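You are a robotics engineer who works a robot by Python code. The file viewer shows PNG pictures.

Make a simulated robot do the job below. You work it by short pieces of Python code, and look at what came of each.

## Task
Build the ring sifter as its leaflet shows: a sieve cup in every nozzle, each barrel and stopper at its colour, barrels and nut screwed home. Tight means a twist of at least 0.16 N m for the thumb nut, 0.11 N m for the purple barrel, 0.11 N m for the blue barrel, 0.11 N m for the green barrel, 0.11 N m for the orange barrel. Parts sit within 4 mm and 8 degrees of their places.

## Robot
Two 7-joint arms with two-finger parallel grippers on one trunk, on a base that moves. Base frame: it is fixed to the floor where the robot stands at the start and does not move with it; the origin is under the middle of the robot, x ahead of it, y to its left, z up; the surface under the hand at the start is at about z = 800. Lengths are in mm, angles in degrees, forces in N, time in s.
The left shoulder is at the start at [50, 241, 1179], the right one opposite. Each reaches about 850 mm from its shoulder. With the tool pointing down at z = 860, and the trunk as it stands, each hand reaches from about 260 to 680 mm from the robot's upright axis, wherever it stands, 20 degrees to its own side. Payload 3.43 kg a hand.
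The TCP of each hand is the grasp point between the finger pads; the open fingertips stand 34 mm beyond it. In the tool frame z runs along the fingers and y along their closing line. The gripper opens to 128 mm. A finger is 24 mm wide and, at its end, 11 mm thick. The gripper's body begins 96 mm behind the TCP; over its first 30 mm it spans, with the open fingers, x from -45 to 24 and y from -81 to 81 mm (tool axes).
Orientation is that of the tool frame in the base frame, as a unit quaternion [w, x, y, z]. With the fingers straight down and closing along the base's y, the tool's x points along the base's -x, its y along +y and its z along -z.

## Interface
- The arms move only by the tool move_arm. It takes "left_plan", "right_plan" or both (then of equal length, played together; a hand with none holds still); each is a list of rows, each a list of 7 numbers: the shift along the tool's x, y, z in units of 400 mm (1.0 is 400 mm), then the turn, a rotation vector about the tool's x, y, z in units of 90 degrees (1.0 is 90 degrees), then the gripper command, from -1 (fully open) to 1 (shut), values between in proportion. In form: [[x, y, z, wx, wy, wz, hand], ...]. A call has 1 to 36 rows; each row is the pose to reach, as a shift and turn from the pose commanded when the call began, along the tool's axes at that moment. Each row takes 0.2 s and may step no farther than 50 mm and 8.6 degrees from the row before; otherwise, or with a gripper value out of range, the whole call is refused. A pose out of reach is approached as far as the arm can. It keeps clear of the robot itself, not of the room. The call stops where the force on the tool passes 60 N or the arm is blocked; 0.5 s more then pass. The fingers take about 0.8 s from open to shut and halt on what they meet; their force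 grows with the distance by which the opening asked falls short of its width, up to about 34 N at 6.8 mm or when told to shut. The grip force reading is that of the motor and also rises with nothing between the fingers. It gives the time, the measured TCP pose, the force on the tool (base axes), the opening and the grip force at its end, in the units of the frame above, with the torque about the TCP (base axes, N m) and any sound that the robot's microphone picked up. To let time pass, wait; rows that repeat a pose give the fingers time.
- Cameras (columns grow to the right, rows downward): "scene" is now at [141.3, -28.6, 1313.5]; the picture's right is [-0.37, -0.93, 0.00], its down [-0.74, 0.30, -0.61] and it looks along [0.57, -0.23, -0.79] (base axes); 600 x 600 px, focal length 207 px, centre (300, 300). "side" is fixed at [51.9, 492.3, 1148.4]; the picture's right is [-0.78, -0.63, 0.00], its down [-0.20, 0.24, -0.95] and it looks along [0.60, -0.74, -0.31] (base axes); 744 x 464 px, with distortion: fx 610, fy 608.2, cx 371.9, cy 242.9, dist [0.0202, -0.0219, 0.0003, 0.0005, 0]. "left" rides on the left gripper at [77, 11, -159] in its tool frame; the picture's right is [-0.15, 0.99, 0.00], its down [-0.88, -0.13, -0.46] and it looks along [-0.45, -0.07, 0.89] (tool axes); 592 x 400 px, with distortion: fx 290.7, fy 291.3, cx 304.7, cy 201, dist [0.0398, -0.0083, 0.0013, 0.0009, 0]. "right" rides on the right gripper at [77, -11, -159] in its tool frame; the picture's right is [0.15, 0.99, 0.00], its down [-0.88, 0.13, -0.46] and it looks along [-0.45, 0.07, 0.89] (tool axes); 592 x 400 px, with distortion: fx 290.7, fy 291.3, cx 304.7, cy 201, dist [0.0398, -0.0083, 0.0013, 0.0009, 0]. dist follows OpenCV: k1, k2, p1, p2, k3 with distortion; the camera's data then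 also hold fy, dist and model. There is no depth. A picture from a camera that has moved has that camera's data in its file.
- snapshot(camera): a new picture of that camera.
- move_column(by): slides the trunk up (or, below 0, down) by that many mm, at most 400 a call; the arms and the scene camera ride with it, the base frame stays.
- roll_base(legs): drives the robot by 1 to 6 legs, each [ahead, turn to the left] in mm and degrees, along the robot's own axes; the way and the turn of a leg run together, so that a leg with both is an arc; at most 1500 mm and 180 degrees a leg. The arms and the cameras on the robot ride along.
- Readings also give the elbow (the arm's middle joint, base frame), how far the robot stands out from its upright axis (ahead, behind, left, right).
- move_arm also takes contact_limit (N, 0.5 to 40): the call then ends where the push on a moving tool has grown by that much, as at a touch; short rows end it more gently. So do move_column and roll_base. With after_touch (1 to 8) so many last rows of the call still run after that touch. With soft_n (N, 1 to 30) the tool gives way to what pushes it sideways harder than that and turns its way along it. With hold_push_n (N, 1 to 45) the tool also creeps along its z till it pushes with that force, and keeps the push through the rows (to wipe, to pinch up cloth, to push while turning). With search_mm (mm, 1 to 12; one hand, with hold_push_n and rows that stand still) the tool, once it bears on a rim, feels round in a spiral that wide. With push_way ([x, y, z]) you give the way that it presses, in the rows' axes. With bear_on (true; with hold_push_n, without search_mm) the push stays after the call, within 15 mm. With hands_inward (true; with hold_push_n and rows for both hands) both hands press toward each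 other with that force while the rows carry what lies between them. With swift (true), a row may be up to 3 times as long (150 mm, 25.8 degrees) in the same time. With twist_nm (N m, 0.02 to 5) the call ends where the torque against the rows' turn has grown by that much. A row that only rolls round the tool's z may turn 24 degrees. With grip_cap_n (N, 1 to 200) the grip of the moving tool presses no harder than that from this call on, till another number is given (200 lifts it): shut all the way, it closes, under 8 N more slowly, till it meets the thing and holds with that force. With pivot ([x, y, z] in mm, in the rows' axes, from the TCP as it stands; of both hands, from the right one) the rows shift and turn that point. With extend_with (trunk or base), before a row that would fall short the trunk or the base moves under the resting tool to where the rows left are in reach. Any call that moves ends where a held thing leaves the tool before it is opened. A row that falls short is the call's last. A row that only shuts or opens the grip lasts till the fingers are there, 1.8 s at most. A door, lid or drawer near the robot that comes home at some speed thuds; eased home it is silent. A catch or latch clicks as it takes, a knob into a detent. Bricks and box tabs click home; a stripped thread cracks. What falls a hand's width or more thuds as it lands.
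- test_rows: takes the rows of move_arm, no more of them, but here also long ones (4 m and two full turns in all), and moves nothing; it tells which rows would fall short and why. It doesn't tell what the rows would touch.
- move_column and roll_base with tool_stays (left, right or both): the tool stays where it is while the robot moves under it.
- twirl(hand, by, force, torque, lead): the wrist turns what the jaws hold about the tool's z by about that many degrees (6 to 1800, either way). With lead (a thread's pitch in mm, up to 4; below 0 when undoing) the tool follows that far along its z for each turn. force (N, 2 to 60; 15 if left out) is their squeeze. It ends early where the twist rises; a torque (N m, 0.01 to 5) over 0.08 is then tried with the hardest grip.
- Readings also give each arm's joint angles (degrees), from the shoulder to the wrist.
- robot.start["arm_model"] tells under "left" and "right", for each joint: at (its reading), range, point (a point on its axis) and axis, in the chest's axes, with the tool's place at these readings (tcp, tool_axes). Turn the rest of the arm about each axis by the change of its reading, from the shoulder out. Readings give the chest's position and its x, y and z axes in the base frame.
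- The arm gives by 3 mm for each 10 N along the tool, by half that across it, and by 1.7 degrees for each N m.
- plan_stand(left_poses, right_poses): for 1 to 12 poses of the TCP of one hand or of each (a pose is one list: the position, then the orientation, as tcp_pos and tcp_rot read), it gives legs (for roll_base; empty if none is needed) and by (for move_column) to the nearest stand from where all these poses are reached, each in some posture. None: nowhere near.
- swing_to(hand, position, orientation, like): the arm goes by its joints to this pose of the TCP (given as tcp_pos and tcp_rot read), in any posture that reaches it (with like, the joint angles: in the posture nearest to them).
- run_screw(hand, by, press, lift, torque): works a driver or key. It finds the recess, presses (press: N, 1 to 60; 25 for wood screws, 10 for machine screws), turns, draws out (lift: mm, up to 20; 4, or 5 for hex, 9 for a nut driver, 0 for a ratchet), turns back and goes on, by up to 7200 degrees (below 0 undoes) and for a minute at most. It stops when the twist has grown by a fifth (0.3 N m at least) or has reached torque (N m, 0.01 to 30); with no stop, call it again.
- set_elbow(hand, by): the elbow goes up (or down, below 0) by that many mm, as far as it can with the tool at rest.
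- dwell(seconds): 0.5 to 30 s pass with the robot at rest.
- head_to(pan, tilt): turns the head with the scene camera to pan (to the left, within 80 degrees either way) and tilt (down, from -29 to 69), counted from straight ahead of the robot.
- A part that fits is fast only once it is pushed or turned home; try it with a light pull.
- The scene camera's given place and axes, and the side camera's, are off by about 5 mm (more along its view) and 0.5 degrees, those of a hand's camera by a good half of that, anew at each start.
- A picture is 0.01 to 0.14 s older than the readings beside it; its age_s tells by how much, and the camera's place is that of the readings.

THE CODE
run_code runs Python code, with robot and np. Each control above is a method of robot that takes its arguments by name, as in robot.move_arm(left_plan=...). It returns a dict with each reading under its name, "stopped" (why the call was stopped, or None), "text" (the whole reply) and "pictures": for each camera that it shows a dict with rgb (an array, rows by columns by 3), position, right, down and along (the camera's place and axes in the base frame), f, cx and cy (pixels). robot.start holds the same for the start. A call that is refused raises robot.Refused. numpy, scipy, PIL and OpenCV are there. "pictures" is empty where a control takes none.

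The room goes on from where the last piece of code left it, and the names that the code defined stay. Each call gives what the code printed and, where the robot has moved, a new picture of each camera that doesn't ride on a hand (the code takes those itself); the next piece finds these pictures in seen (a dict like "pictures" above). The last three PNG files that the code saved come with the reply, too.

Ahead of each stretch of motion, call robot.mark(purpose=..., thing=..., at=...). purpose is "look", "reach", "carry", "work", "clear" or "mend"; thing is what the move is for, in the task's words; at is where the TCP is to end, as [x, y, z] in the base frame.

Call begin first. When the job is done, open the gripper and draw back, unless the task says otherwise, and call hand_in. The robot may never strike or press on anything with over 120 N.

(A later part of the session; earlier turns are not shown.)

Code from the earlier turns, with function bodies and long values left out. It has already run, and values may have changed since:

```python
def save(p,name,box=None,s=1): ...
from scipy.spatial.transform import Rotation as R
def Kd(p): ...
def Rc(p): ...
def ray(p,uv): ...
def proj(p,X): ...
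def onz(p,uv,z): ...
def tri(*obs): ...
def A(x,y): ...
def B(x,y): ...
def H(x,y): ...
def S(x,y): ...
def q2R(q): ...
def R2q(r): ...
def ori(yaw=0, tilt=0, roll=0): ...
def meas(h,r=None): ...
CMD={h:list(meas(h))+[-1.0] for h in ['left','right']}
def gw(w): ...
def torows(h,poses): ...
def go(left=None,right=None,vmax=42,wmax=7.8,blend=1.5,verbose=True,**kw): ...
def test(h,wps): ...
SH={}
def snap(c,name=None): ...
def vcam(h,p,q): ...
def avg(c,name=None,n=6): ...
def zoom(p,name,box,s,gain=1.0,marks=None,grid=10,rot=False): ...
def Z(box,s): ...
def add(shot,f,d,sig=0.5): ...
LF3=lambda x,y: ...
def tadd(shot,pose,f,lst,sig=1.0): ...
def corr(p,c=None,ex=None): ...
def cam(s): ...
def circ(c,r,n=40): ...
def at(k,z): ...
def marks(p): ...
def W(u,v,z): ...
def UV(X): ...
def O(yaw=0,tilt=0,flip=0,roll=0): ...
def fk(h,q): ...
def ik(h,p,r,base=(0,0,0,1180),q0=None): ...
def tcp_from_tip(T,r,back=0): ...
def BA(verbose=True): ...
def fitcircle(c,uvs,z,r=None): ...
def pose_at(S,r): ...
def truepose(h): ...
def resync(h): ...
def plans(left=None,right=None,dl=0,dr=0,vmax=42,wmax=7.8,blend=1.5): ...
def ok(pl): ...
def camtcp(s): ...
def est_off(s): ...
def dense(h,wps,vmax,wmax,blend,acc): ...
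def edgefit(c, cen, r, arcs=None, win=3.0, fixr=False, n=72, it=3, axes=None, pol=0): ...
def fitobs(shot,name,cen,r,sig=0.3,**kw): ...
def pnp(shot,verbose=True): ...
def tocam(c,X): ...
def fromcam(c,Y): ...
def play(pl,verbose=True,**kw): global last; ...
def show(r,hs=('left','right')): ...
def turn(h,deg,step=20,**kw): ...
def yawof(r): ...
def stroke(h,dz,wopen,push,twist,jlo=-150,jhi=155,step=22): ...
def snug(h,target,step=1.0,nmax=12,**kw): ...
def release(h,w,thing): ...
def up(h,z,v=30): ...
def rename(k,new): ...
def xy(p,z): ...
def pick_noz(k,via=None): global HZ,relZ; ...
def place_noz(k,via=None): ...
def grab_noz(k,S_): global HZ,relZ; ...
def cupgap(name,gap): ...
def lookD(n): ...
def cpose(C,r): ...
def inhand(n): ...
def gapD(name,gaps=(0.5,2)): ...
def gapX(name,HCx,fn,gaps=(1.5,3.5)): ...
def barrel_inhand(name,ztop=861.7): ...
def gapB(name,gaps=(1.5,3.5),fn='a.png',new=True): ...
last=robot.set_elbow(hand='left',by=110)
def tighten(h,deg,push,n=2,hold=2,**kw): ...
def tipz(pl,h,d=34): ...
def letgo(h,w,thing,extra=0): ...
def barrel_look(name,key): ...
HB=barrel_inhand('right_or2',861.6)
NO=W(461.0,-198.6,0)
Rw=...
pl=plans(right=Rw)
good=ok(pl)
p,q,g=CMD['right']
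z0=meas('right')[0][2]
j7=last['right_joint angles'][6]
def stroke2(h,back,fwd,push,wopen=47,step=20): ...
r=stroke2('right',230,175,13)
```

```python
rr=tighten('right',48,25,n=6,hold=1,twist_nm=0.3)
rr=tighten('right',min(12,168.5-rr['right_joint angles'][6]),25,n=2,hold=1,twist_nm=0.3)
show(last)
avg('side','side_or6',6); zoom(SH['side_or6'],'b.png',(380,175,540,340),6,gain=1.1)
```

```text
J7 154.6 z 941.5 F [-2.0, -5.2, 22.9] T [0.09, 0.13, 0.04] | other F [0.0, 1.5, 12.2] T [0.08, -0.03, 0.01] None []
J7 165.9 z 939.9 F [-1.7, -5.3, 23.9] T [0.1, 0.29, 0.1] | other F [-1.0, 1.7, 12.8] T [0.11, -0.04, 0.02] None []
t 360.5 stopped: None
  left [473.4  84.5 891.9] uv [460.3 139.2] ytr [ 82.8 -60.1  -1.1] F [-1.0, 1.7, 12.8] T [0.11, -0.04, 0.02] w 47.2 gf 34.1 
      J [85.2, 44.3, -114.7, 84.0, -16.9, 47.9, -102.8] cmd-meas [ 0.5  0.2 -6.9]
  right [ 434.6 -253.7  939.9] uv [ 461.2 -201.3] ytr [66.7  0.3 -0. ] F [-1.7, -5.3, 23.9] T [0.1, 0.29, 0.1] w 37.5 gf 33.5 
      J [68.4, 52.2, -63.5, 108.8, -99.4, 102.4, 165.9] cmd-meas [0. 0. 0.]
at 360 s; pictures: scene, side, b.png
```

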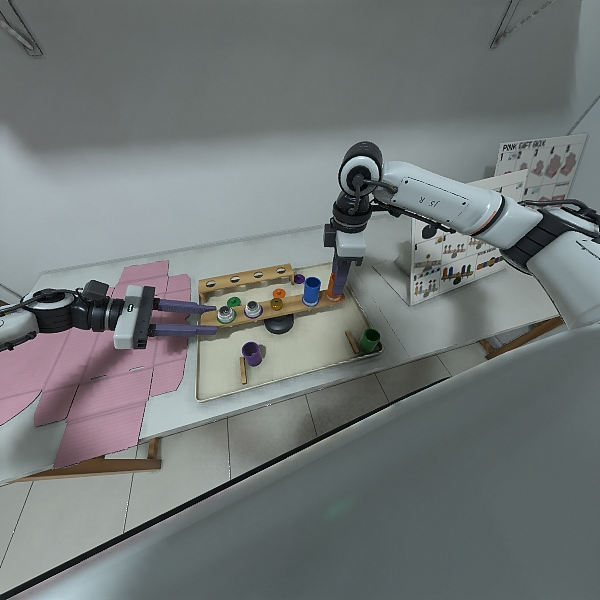

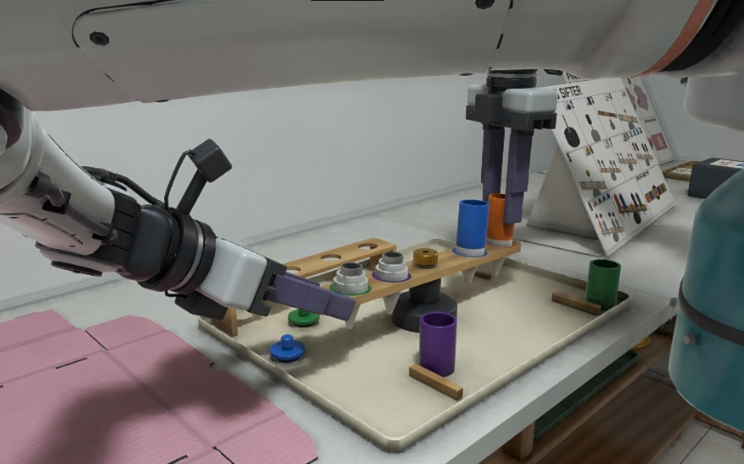

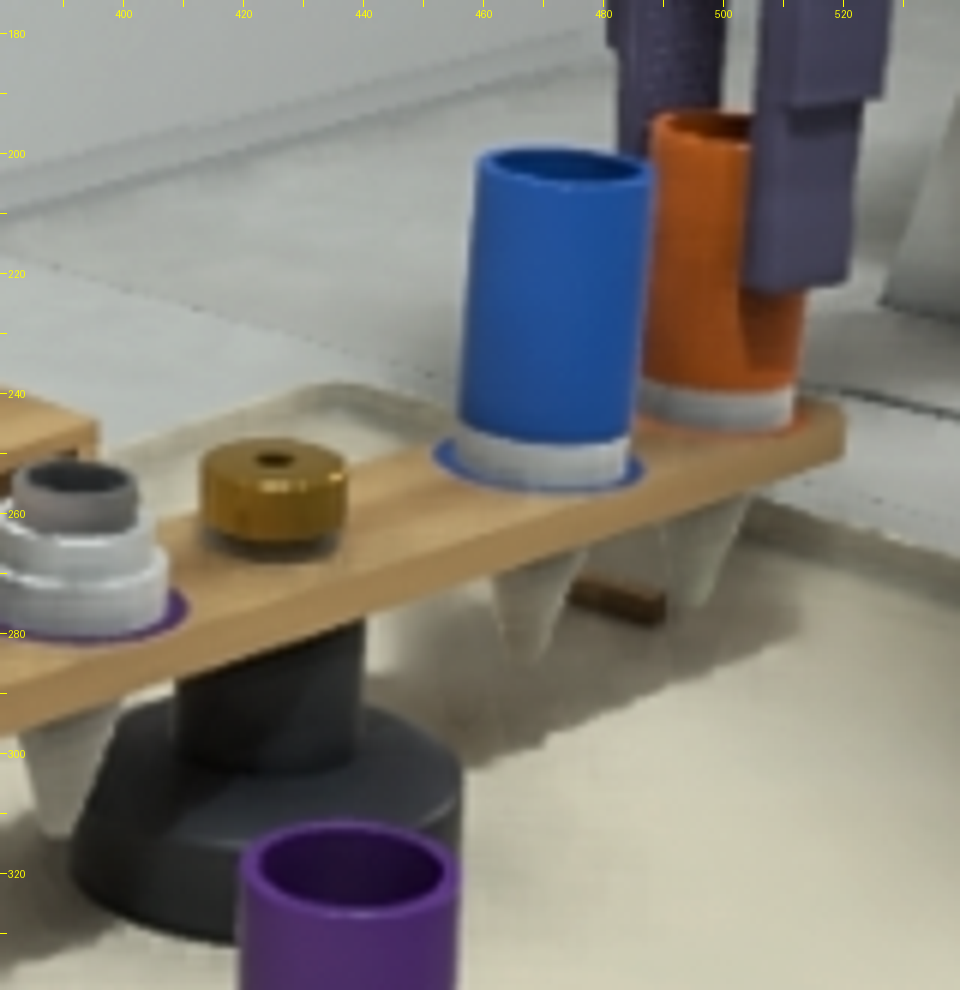

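```python
def regrip(h,back,wopen=47,k=0.45):
    p,r,g=CMD[h]; r=ori(yawof(r)); F=np.array(last[h+'_contact_force']); dz=k*max(F[2],0); p2=p+np.r_[0.12*F[:2],dz]
    n=int(np.ceil(back/23.5))
    rows=[(p2,CMD[h][1],1.0),(p2,CMD[h][1],gw(wopen))]
    rows+=[(p2,r*R.from_euler('z',a,degrees=True),gw(wopen)) for a in np.linspace(0,-back,n+1)[1:]]
    rows+=[(p2,rows[-1][1],1.0)]
    return play({h:rows},verbose=False)
r=regrip('right',46,k=0.7); show(r)
rr=tighten('right',20,26,n=8,hold=1,twist_nm=0.3)
rr=tighten('right',10,26,n=2,hold=1,twist_nm=0.3)
```

```text
t 362.9 stopped: None
  left [473.6  85.7 886. ] uv [460.4 140.4] ytr [ 83.6 -60.5  -0.4] F [0.0, 0.6, 2.9] T [-0.33, -0.03, 0.01] w 47.2 gf 33.6 
      J [84.1, 44.3, -114.3, 83.4, -16.5, 48.2, -103.7] cmd-meas [ 0.3 -1.  -1. ]
  right [ 434.9 -252.6  943.9] uv [ 461.4 -200.1] ytr [112.7   0.    0.2] F [-0.8, -1.8, 1.4] T [-0.02, -0.01, -0.01] w 37.5 gf 33.6 
      J [70.1, 52.3, -64.5, 109.1, -98.3, 102.8, 120.5] cmd-meas [-0.5 -1.7 12.7]
J7 139.6 z 938.5 F [-2.6, -3.2, 25.0] T [0.23, 0.07, 0.15] | other F [-0.3, 1.9, 13.5] T [-0.02, 0.11, 0.03] None []
J7 149.2 z 938.3 F [-1.5, -3.4, 25.1] T [0.16, 0.16, 0.2] | other F [-0.2, 0.5, 12.6] T [0.01, -0.01, 0.08] None []
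at 367 s; pictures: scene, side
```

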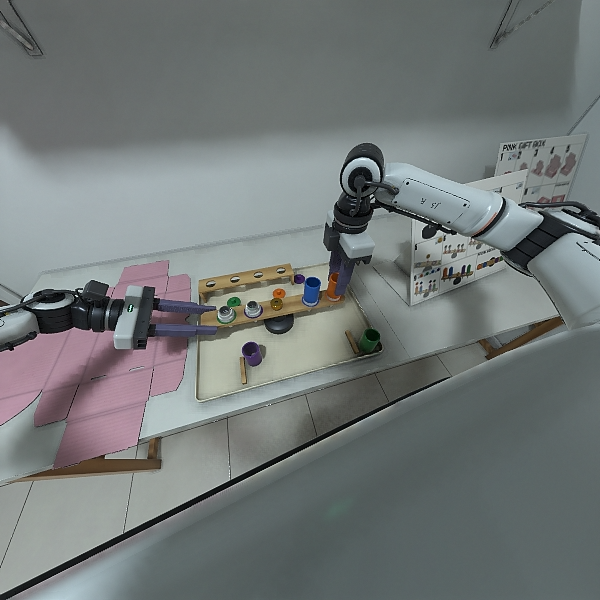

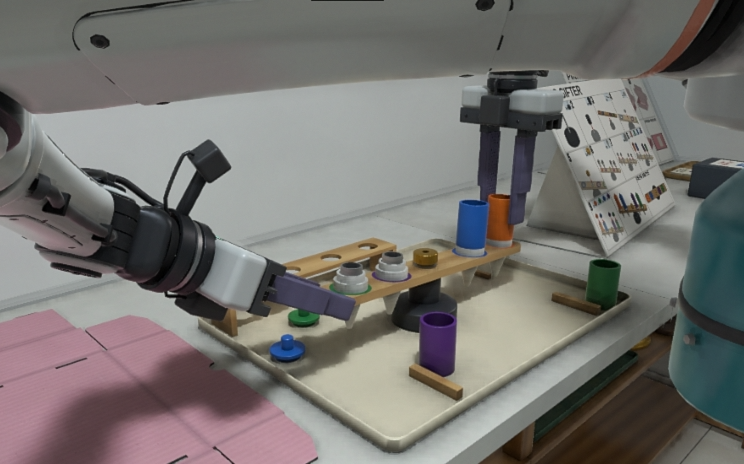

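```python
letgo('right',48,'orange barrel',extra=7)
show(last)
p=CMD['right'][0]; y0=yawof(CMD['right'][1]); print(y0)
Rw=[(xy(p,988),ori(y0+18),gw(48),20),(W(355,-236,980),ori(185),gw(54),30),(at('green',925),ori(215),gw(54),25),(at('green',866),ori(232),gw(54),18)]
pl=plans(right=Rw); good=ok(pl); print(len(pl['right']),good)
if good:
    robot.mark(purpose='reach',thing='green barrel',at=list(at('green',866)))
    r=play(pl); e=barrel_look('right_gr1','green')
    avg('side','side_gr1',6); zoom(SH['side_gr1'],'b.png',(300,175,640,340),4,gain=1.1)
```

```text
t 368.4 stopped: None
  left [474.2  85.3 885. ] uv [461. 140.] ytr [ 83.6 -60.6  -0.2] F [-0.1, 0.6, 2.7] T [-0.38, 0.05, -0.01] w 47.2 gf 33.7 
      J [84.1, 44.3, -114.3, 83.4, -16.4, 48.3, -103.7] cmd-meas [-0.3 -0.6  0. ]
  right [ 434.8 -252.1  941.3] uv [ 461.2 -199.6] ytr [82.6  0.2 -0.1] F [0.3, -0.4, -0.4] T [-0.02, 0.0, -0.02] w 48.5 gf 0.0 
      J [68.4, 52.0, -62.8, 109.3, -99.4, 103.3, 150.4] cmd-meas [ 0.5 -0.  -0.3]
82.61997802750888
22 True
t 373.3 stopped: None
  right [ 295.4 -285.2  867. ] uv [ 326.7 -248.8] ytr [-128.     0.1   -0.1] F [0.2, 0.1, -1.5] T [-0.01, 0.02, 0.02] w 54.6 gf 0.0 
      J [61.0, 75.5, -76.6, 137.0, -105.4, 85.4, 9.4] cmd-meas [-0.   2.2 -1. ]
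bore [16.2  0.  72. ] tool [ 1.1 -0.9  4.9] px [[303.3 190.4]]
at 373 s; pictures: scene, side, a.png, b.png
```

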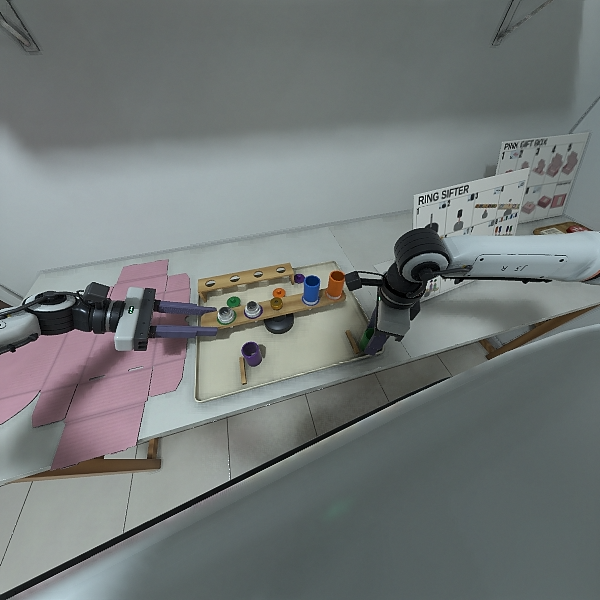

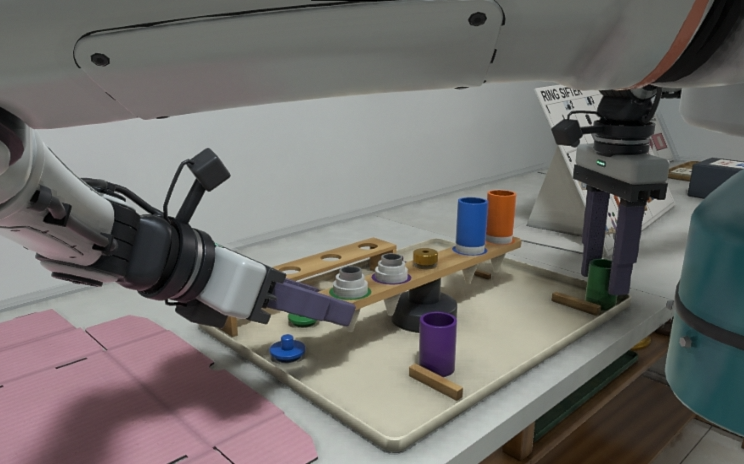

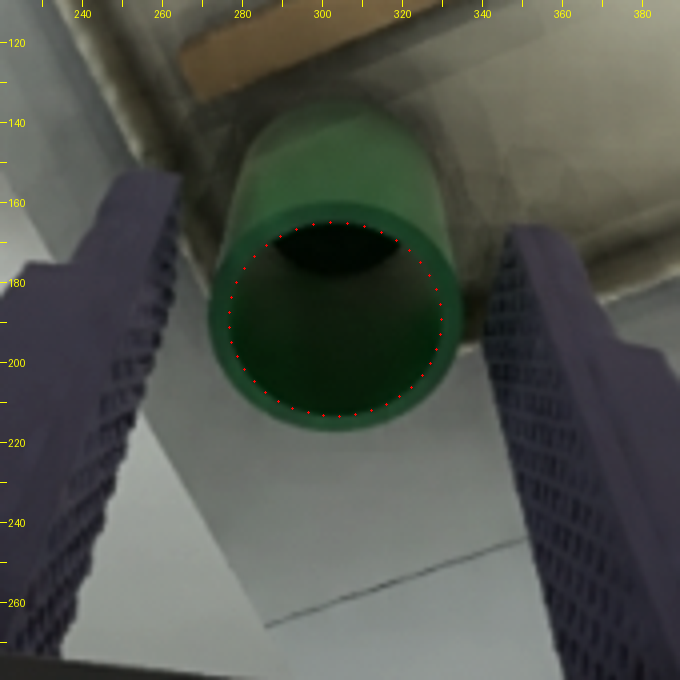

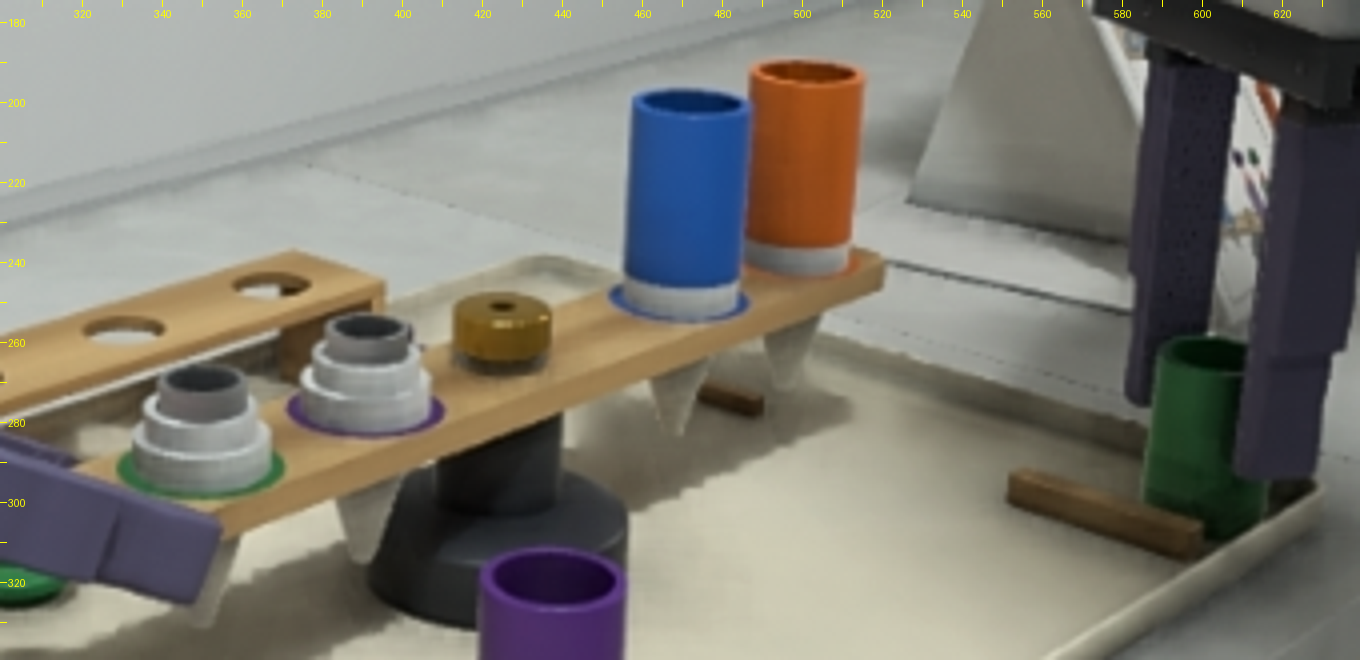

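```python
r=play({'right':[(CMD['right'][0],CMD['right'][1],1.0)]})
HB=barrel_inhand('right_gr2',861.5)
NG=W(460.7,81.5,0); p=CMD['right'][0]; qe=ori(412); NGt=NG-qe.apply([1.3,0,0])
Rw=[(xy(p,925),ori(255),None,30),(W(370,-110,968),ori(310),None,35),(W(425,45,976),ori(375),None,30),(xy(NGt,975),ori(398),None,20),(xy(NGt,957.5),qe,None,8)]
pl=plans(right=Rw); good=ok(pl); print(len(pl['right']),good)
tst={'right':pl['right'][2::3]+[(xy(NG,945),ori(412-a),1.0) for a in range(0,331,15)]}
print(len(tst['right']),ok(tst))
```

```text
t 374.3 stopped: None
  right [ 295.4 -285.2  867. ] uv [ 326.7 -248.8] ytr [-128.     0.1   -0.1] F [-0.2, -0.2, 0.4] T [0.02, 0.03, 0.01] w 36.8 gf 34.0 
      J [61.0, 75.6, -76.5, 137.0, -105.4, 85.4, 9.4] cmd-meas [-0.   2.2 -1. ]
bore [17.7  0.2 61. ] tool [-0.5 -0.8  4.9] px [[302.9 192.8]] cam [ -1.1  -5.  177.3]
25 True
31 True
at 374 s; pictures: scene, side
```

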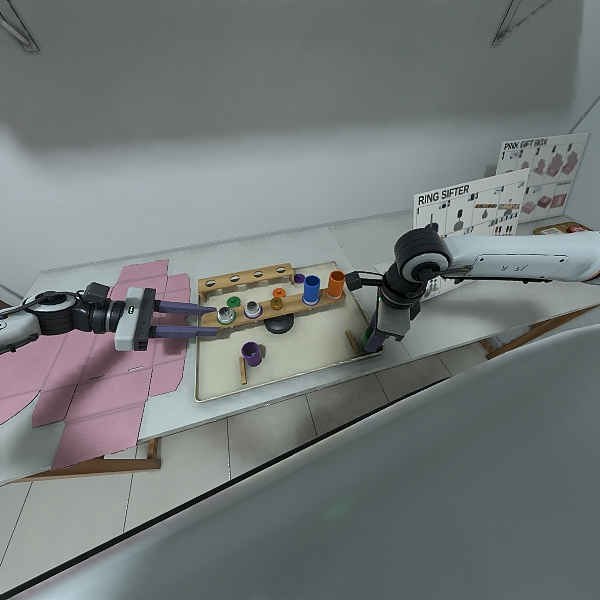

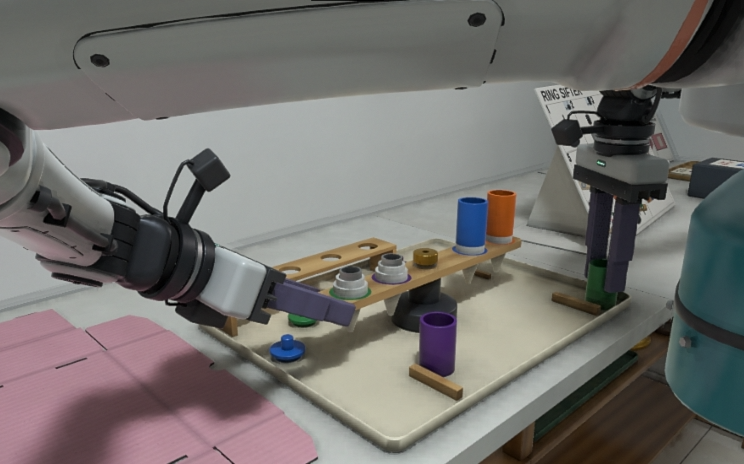

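```python
c=cam('right_gr2'); f=edgefit(c,onz(c,(303.7,190.4),861.5),16.2,win=2); print(f[1:],proj(c,f[0])); HB=tocam(c,f[0])
zoom(c,'c.png',(255,125,355,225),6,gain=1.6,marks=[proj(c,circ(f[0],f[1]))])
robot.mark(purpose='carry',thing='green barrel',at=list(xy(NG,957)))
r=play(pl); c,ch=gapB('right_gr3')
avg('side','side_gr3',6); zoom(SH['side_gr3'],'b.png',(305,215,395,315),10,gain=1.1)
```

```text
(np.float64(16.22447400977425), 0.06116653183991083, 70) [[304.1 190.6]]
t 379.6 stopped: None
  right [468.9  27.  957.7] uv [462.5  81.5] ytr [52.  -0.1  0.1] F [-1.5, -0.5, 1.9] T [0.0, -0.03, -0.01] w 36.8 gf 33.5 
      J [88.7, 5.4, -84.0, 77.8, -92.2, 95.6, -159.6] cmd-meas [-1.   1.2 -0.2]
right_gr3 top [16.2  0.1 27. ] [ 0.1 -0.1  0. ] [461.2  80.9 952.3]
1.5 ring [ -1.    1.6 -75.7] 0.07 collar [ -0.4   1.2 -75.7] 0.07 cup [ -0.8   2.2 -52.1] 0.07
3.5 ring [ -0.8   2.  -77.7] 0.07 collar [ -0.2   1.6 -77.7] 0.07 cup [ -0.5   3.  -54.1] 0.09
at 380 s; pictures: scene, side, c.png, a.png, b.png
```

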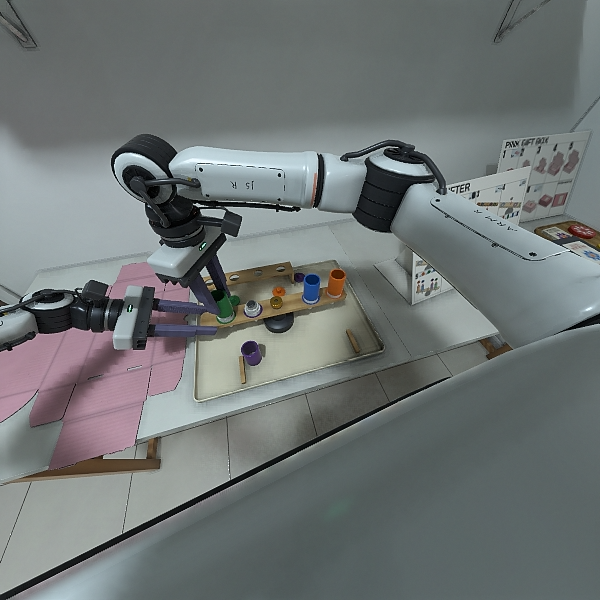

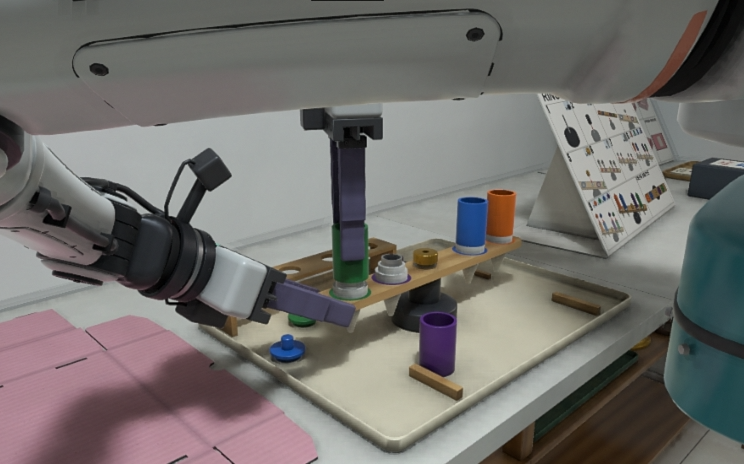

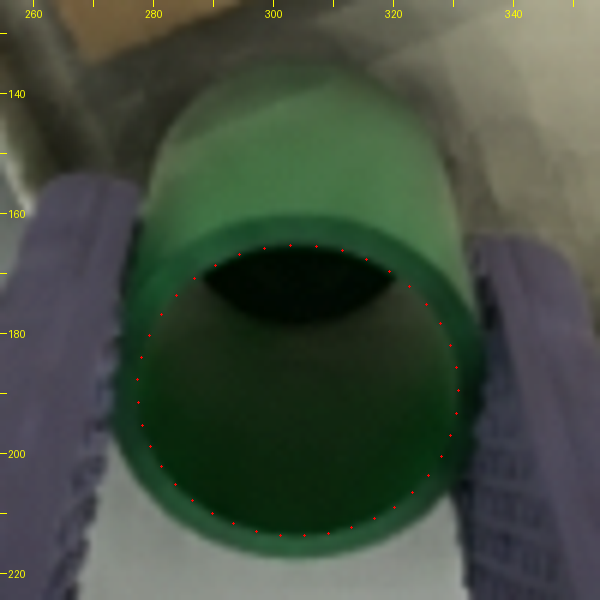

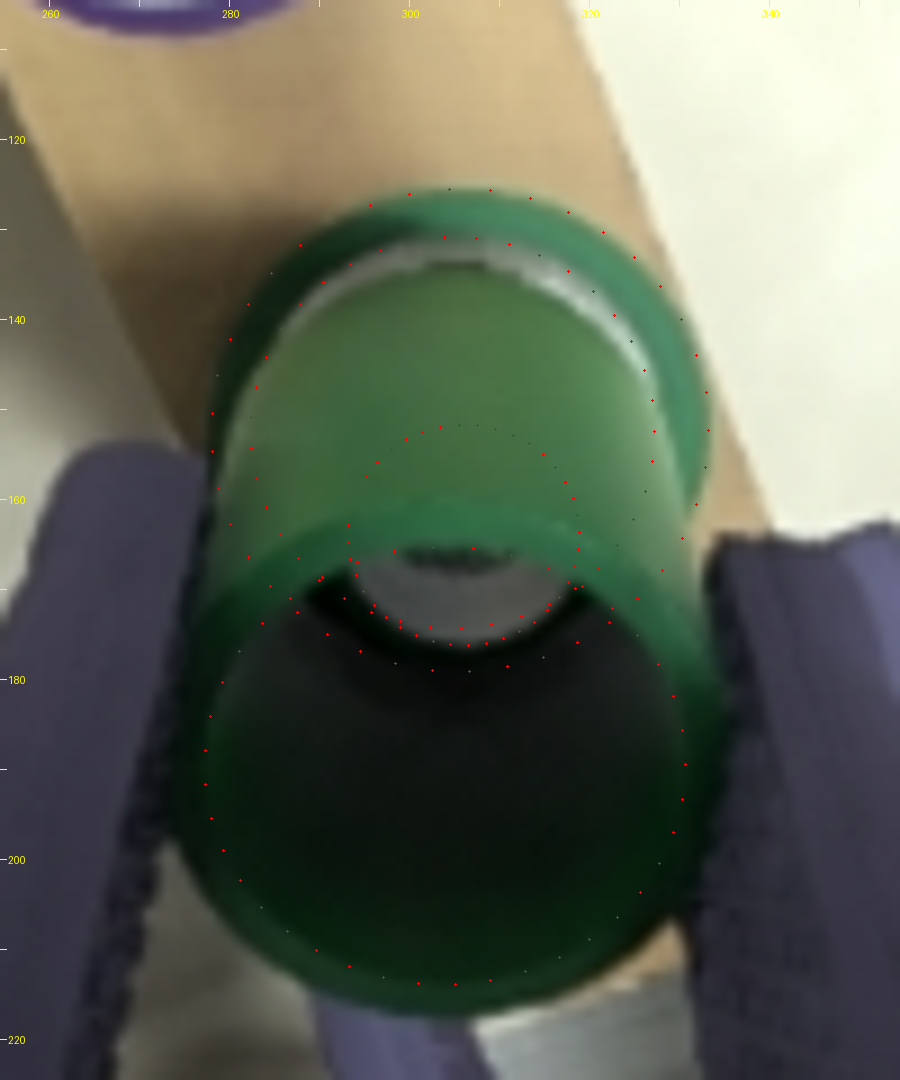

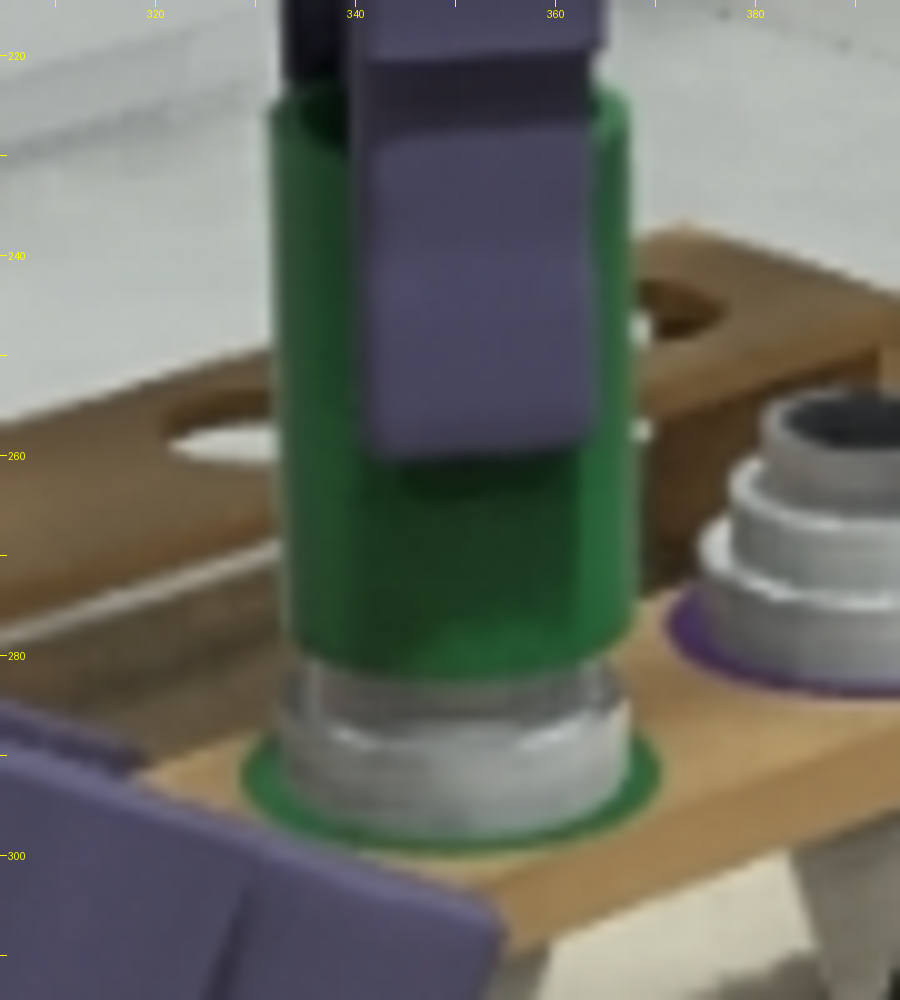

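```python
p,q,g=CMD['right']
r=play({'right':[(p+W(-0.5,1.1,-d),q,1.0) for d in (-0.5,0,1.5,3,4.5,6)]},contact_limit=4)
c,ch=gapB('right_gr4',gaps=(-2,0))
avg('side','side_gr4',6); zoom(SH['side_gr4'],'b.png',(305,215,395,315),10,gain=1.1)
```

```text
t 381.5 stopped: stopped in row 6 (right hand): the force on the tool changed by as much as was asked; the commanded pose now lies on the row's line, as far along as the tool got
  right [468.9  29.  953.7] uv [462.3  83.5] ytr [52.  -0.2  0.1] F [0.5, 0.1, 0.2] T [0.01, 0.02, 0.0] w 36.8 gf 33.8 
      J [88.4, 5.2, -84.3, 77.8, -92.4, 95.3, -159.4] cmd-meas [-1.4  0.4 -0. ]
right_gr4 top [16.2  0.1 26. ] [ 0.1 -0.   0. ] [460.1  83.2 948.1]
-2 ring [ -0.1  -0.1 -72.2] 0.08 collar [ -0.4  -0.3 -72.2] 0.08 cup [ -0.6   1.2 -48.6] 0.07
0 ring [  0.1   0.3 -74.2] 0.08 collar [ -0.2   0.1 -74.2] 0.09 cup [ -0.3   2.  -50.6] 0.08
at 382 s; pictures: scene, side, a.png, b.png
```

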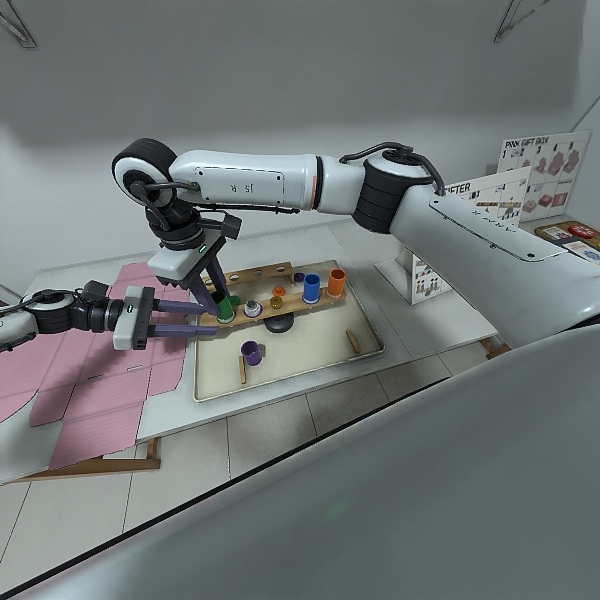

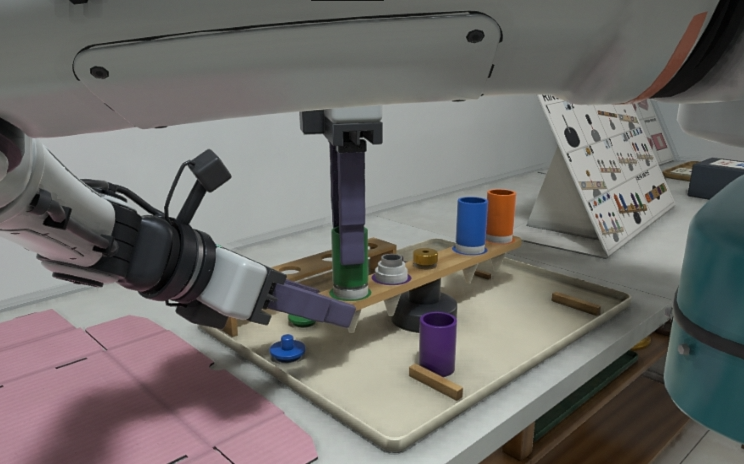

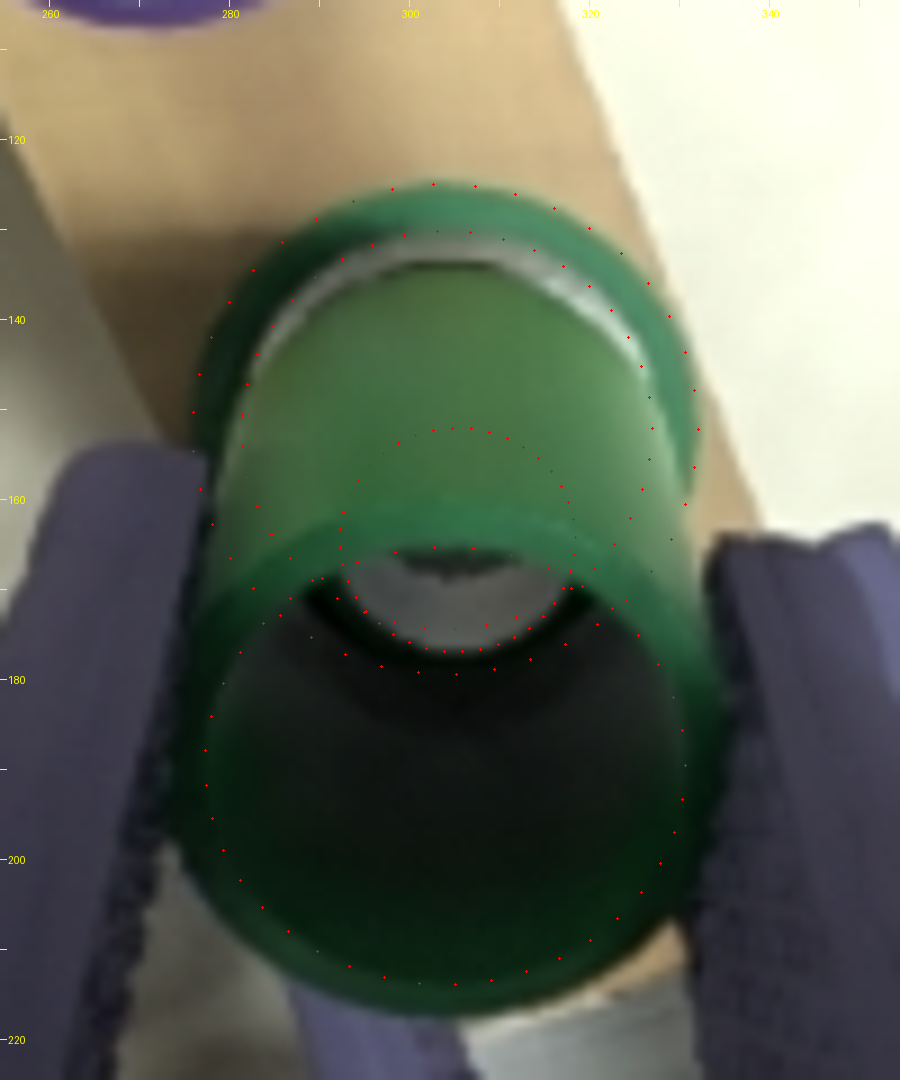

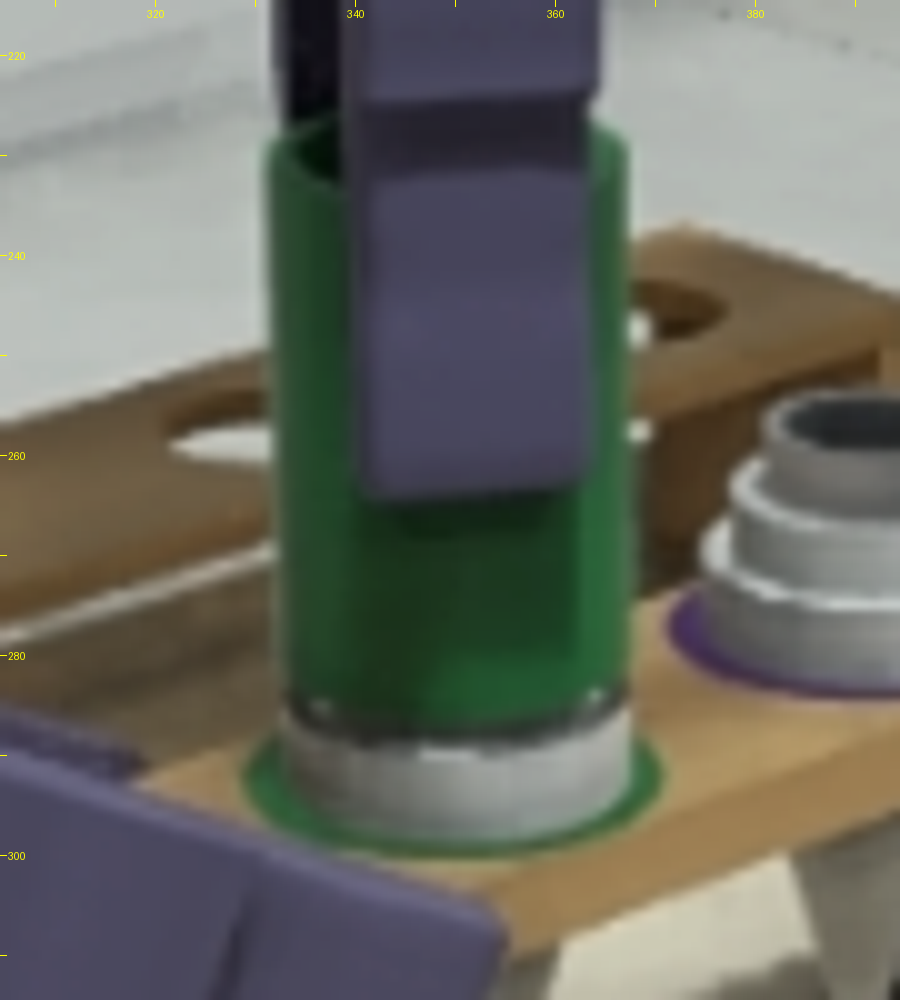

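```python
robot.mark(purpose='work',thing='green barrel',at=list(meas('right')[0]-[0,0,4]))
z0=meas('right')[0][2]; j7=last['right_joint angles'][6]
r=turn('right',163-j7,step=21,hold_push_n=7,twist_nm=0.3,pivot=[1.2,0,0])
print('sank',z0-meas('right')[0][2])
if not r['stopped']:
    # regrip on the barrel's axis
    CMD['right'][0]=CMD['right'][0].copy()
    p,q,g=CMD['right']; q0=ori(yawof(q)); F=np.array(last['right_contact_force']); dz=0.55*max(F[2],0)
    p1=p+[0,0,dz]; p2=p1+np.r_[0.12*F[:2],0]+q0.apply([1.2,0,0])
    rows=[(p1,q,1.0),(p1,q,gw(47)),(p2,q0*R.from_euler('z',-7,degrees=True),gw(47))]+[(p2,q0*R.from_euler('z',a,degrees=True),gw(47)) for a in np.linspace(-7,-289,13)[1:]]
    rows+=[(p2,rows[-1][1],1.0)]
    play({'right':rows},verbose=False)
    r=turn('right',210,step=21,hold_push_n=10,twist_nm=0.3); show(last,('left',))
avg('side','side_gr5',6); zoom(SH['side_gr5'],'b.png',(305,215,395,315),10,gain=1.1)
```

```text
t 385.2 stopped: None
  right [467.7  29.2 950.6] uv [461.1  83.6] ytr [89.4  0.1  0.1] F [-0.2, 0.1, 4.9] T [0.12, -0.05, 0.05] w 36.8 gf 33.7 
      J [84.3, 4.7, -79.3, 78.2, -97.6, 98.8, 163.0] cmd-meas [0. 0. 0.]
sank 3.1000000000000227
t 392.5 stopped: None
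  right [469.1  28.1 947.3] uv [462.6  82.6] ytr [168.4  -0.    0. ] F [-0.8, -1.0, 9.5] T [0.07, -0.04, 0.03] w 37.6 gf 33.7 
      J [87.2, 5.5, -83.9, 78.5, -93.9, 95.1, 84.3] cmd-meas [0. 0. 0.]
t 392.5 stopped: None
  left [473.1  85.6 882.6] uv [459.9 140.2] ytr [ 83.9 -60.6   0. ] F [0.6, 1.0, -6.8] T [-0.17, 0.02, 0.06] w 47.2 gf 33.2 
      J [84.7, 44.6, -114.4, 84.0, -16.5, 48.1, -103.1] cmd-meas [ 0.8 -0.9  2.4]
at 392 s; pictures: scene, side, b.png
```

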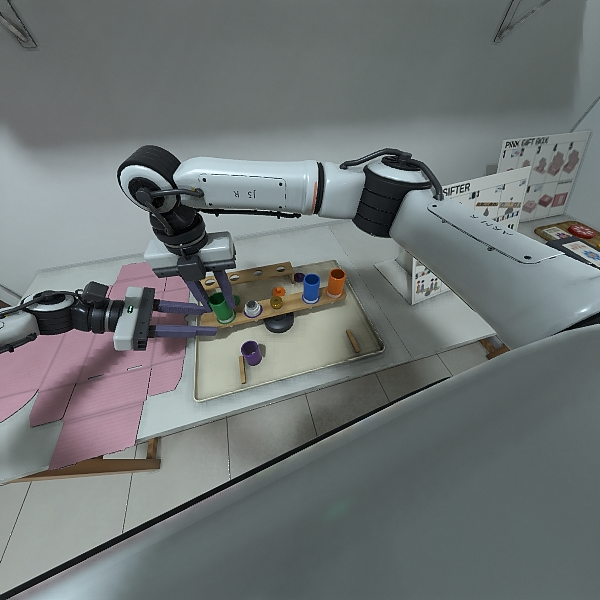

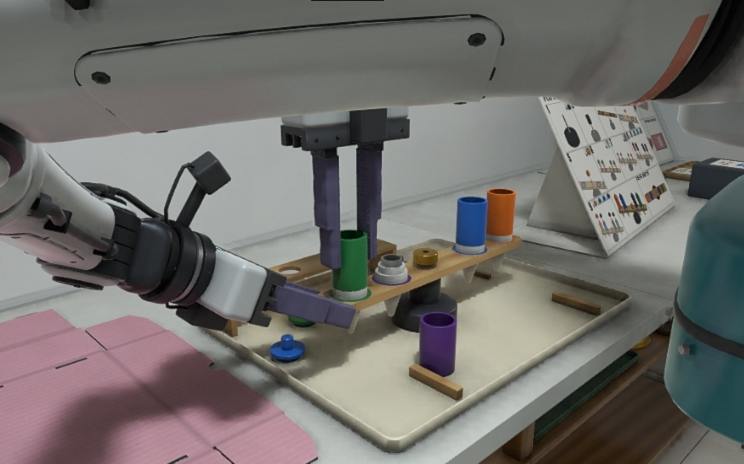

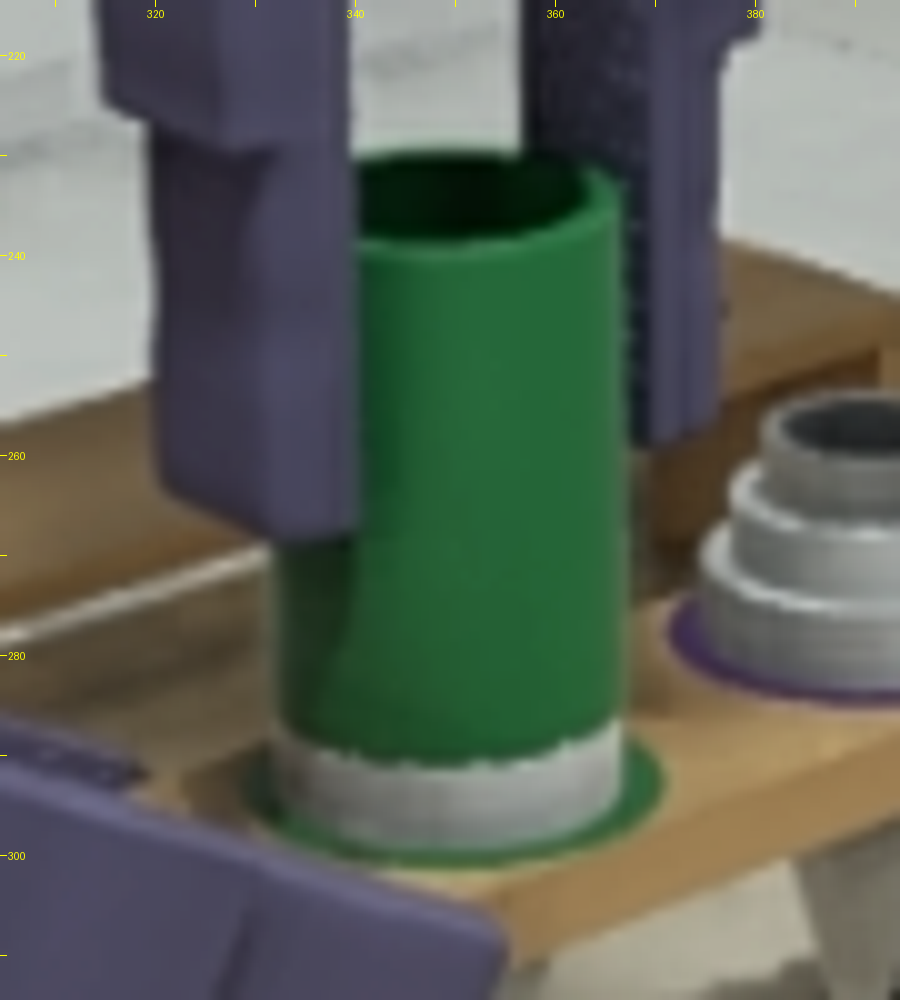

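```python
rr=tighten('right',48,26,n=8,hold=1,twist_nm=0.3)
rr=tighten('right',10,26,n=2,hold=1,twist_nm=0.3)
show(last)
avg('side','side_gr6',6); zoom(SH['side_gr6'],'b.png',(300,175,540,340),5,gain=1.1)
```

```text
J7 131.9 z 943.9 F [-0.6, -0.4, 24.8] T [-0.22, 0.13, 0.14] | other F [1.7, 2.2, -15.6] T [0.12, -0.11, 0.04] None []
J7 141.8 z 943.9 F [-0.6, -0.7, 25.0] T [-0.23, 0.19, 0.2] | other F [2.1, 0.9, -16.1] T [0.14, -0.11, 0.02] None []
t 396.1 stopped: None
  left [473.7  84.4 879.1] uv [460.6 139.1] ytr [ 83.4 -60.   -0.5] F [2.1, 0.9, -16.1] T [0.14, -0.11, 0.02] w 47.2 gf 34.3 
      J [84.9, 44.3, -114.7, 84.1, -16.9, 47.7, -102.9] cmd-meas [0.2 0.3 5.9]
  right [468.2  28.2 943.9] uv [461.7  82.6] ytr [110.8  -0.2   0.1] F [-0.6, -0.7, 25.0] T [-0.23, 0.19, 0.2] w 37.6 gf 33.7 
      J [86.1, 5.1, -82.9, 78.2, -95.2, 96.0, 141.8] cmd-meas [0. 0. 0.]
at 396 s; pictures: scene, side, b.png
```

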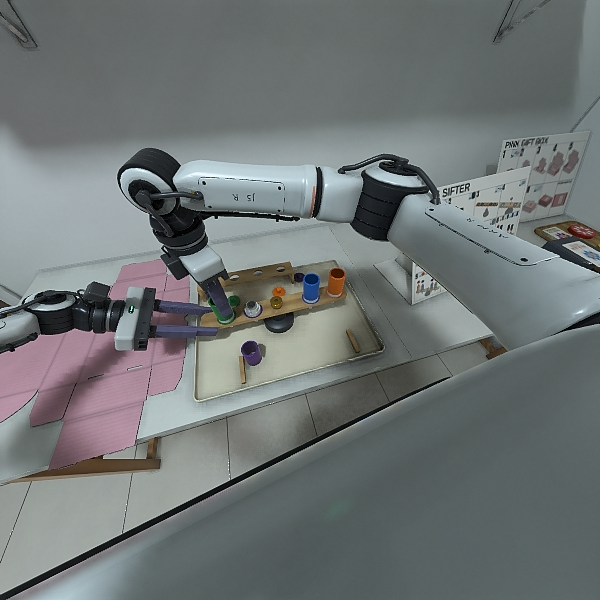

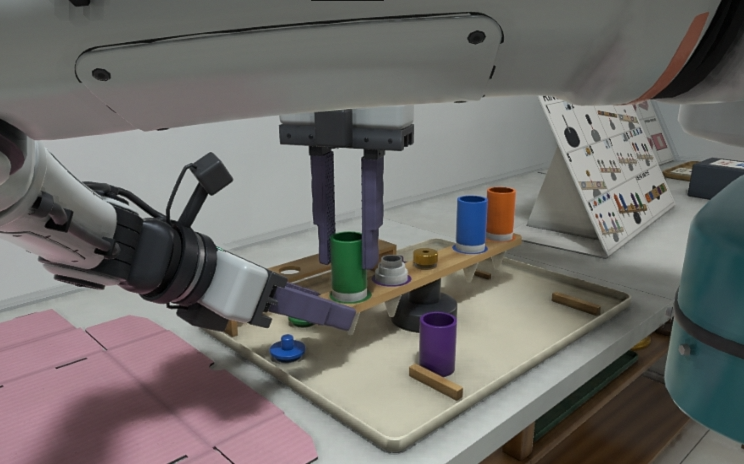

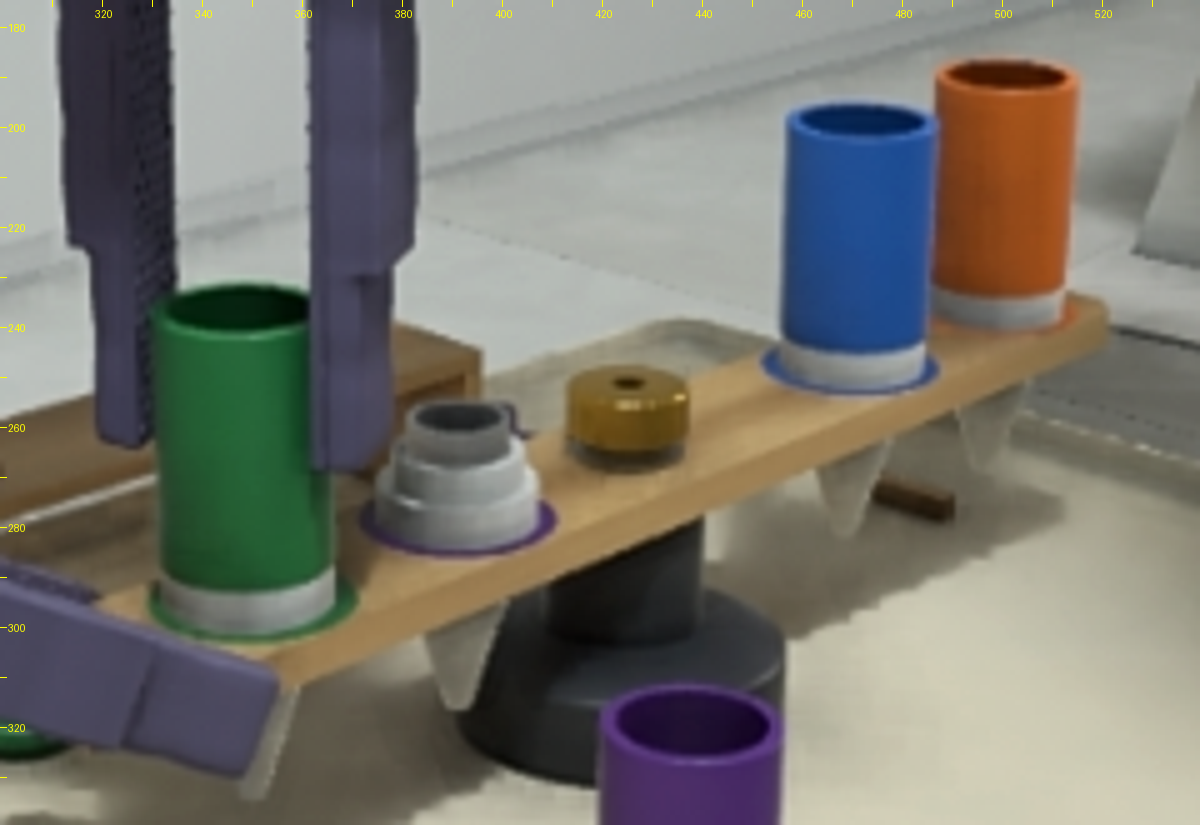

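```python
letgo('right',48,'green barrel',extra=5)
show(last)
p=CMD['right'][0]; y0=yawof(CMD['right'][1]); print(y0)
Rw=[(xy(p,988),ori(y0+22),gw(48),20),(W(385,47,982),ori(205),gw(54),30),(at('purple',925),ori(240),gw(54),25),(at('purple',866),ori(262),gw(54),18)]
pl=plans(right=Rw); good=ok(pl); print(len(pl['right']),good)
if good:
    robot.mark(purpose='reach',thing='purple barrel',at=list(at('purple',866)))
    r=play(pl); e=barrel_look('right_pu1','purple')
```

```text
t 397.2 stopped: None
  left [475.3  83.5 887.4] uv [462.3 138.4] ytr [ 83.6 -59.8  -0.2] F [-0.6, 1.8, -2.4] T [0.4, -0.03, -0.12] w 47.2 gf 34.3 
      J [85.9, 44.4, -114.9, 84.4, -17.1, 48.1, -102.0] cmd-meas [-1.4  1.2 -2.4]
  right [468.1  28.2 947. ] uv [461.6  82.6] ytr [110.5  -0.2   0.3] F [0.6, 0.0, 0.8] T [0.0, 0.0, 0.0] w 47.7 gf 0.1 
      J [86.3, 5.3, -82.8, 78.4, -95.0, 96.2, 142.1] cmd-meas [ 0.1 -0.5  0.4]
110.52323208560547
22 True
t 402.7 stopped: None
  right [370.1  -3.  867.3] uv [367.9  40.2] ytr [-98.3   0.1  -0.2] F [-0.7, -0.2, -0.4] T [0.04, 0.02, 0.04] w 53.7 gf 0.1 
      J [78.9, 15.1, -91.1, 104.4, -101.1, 88.7, 7.7] cmd-meas [ 1.2 -0.5 -1.3]
bore [16.2  0.1 69. ] tool [-0.7  1.2  4.6] px [[305.1 194.6]]
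at 403 s; pictures: scene, side, a.png
```

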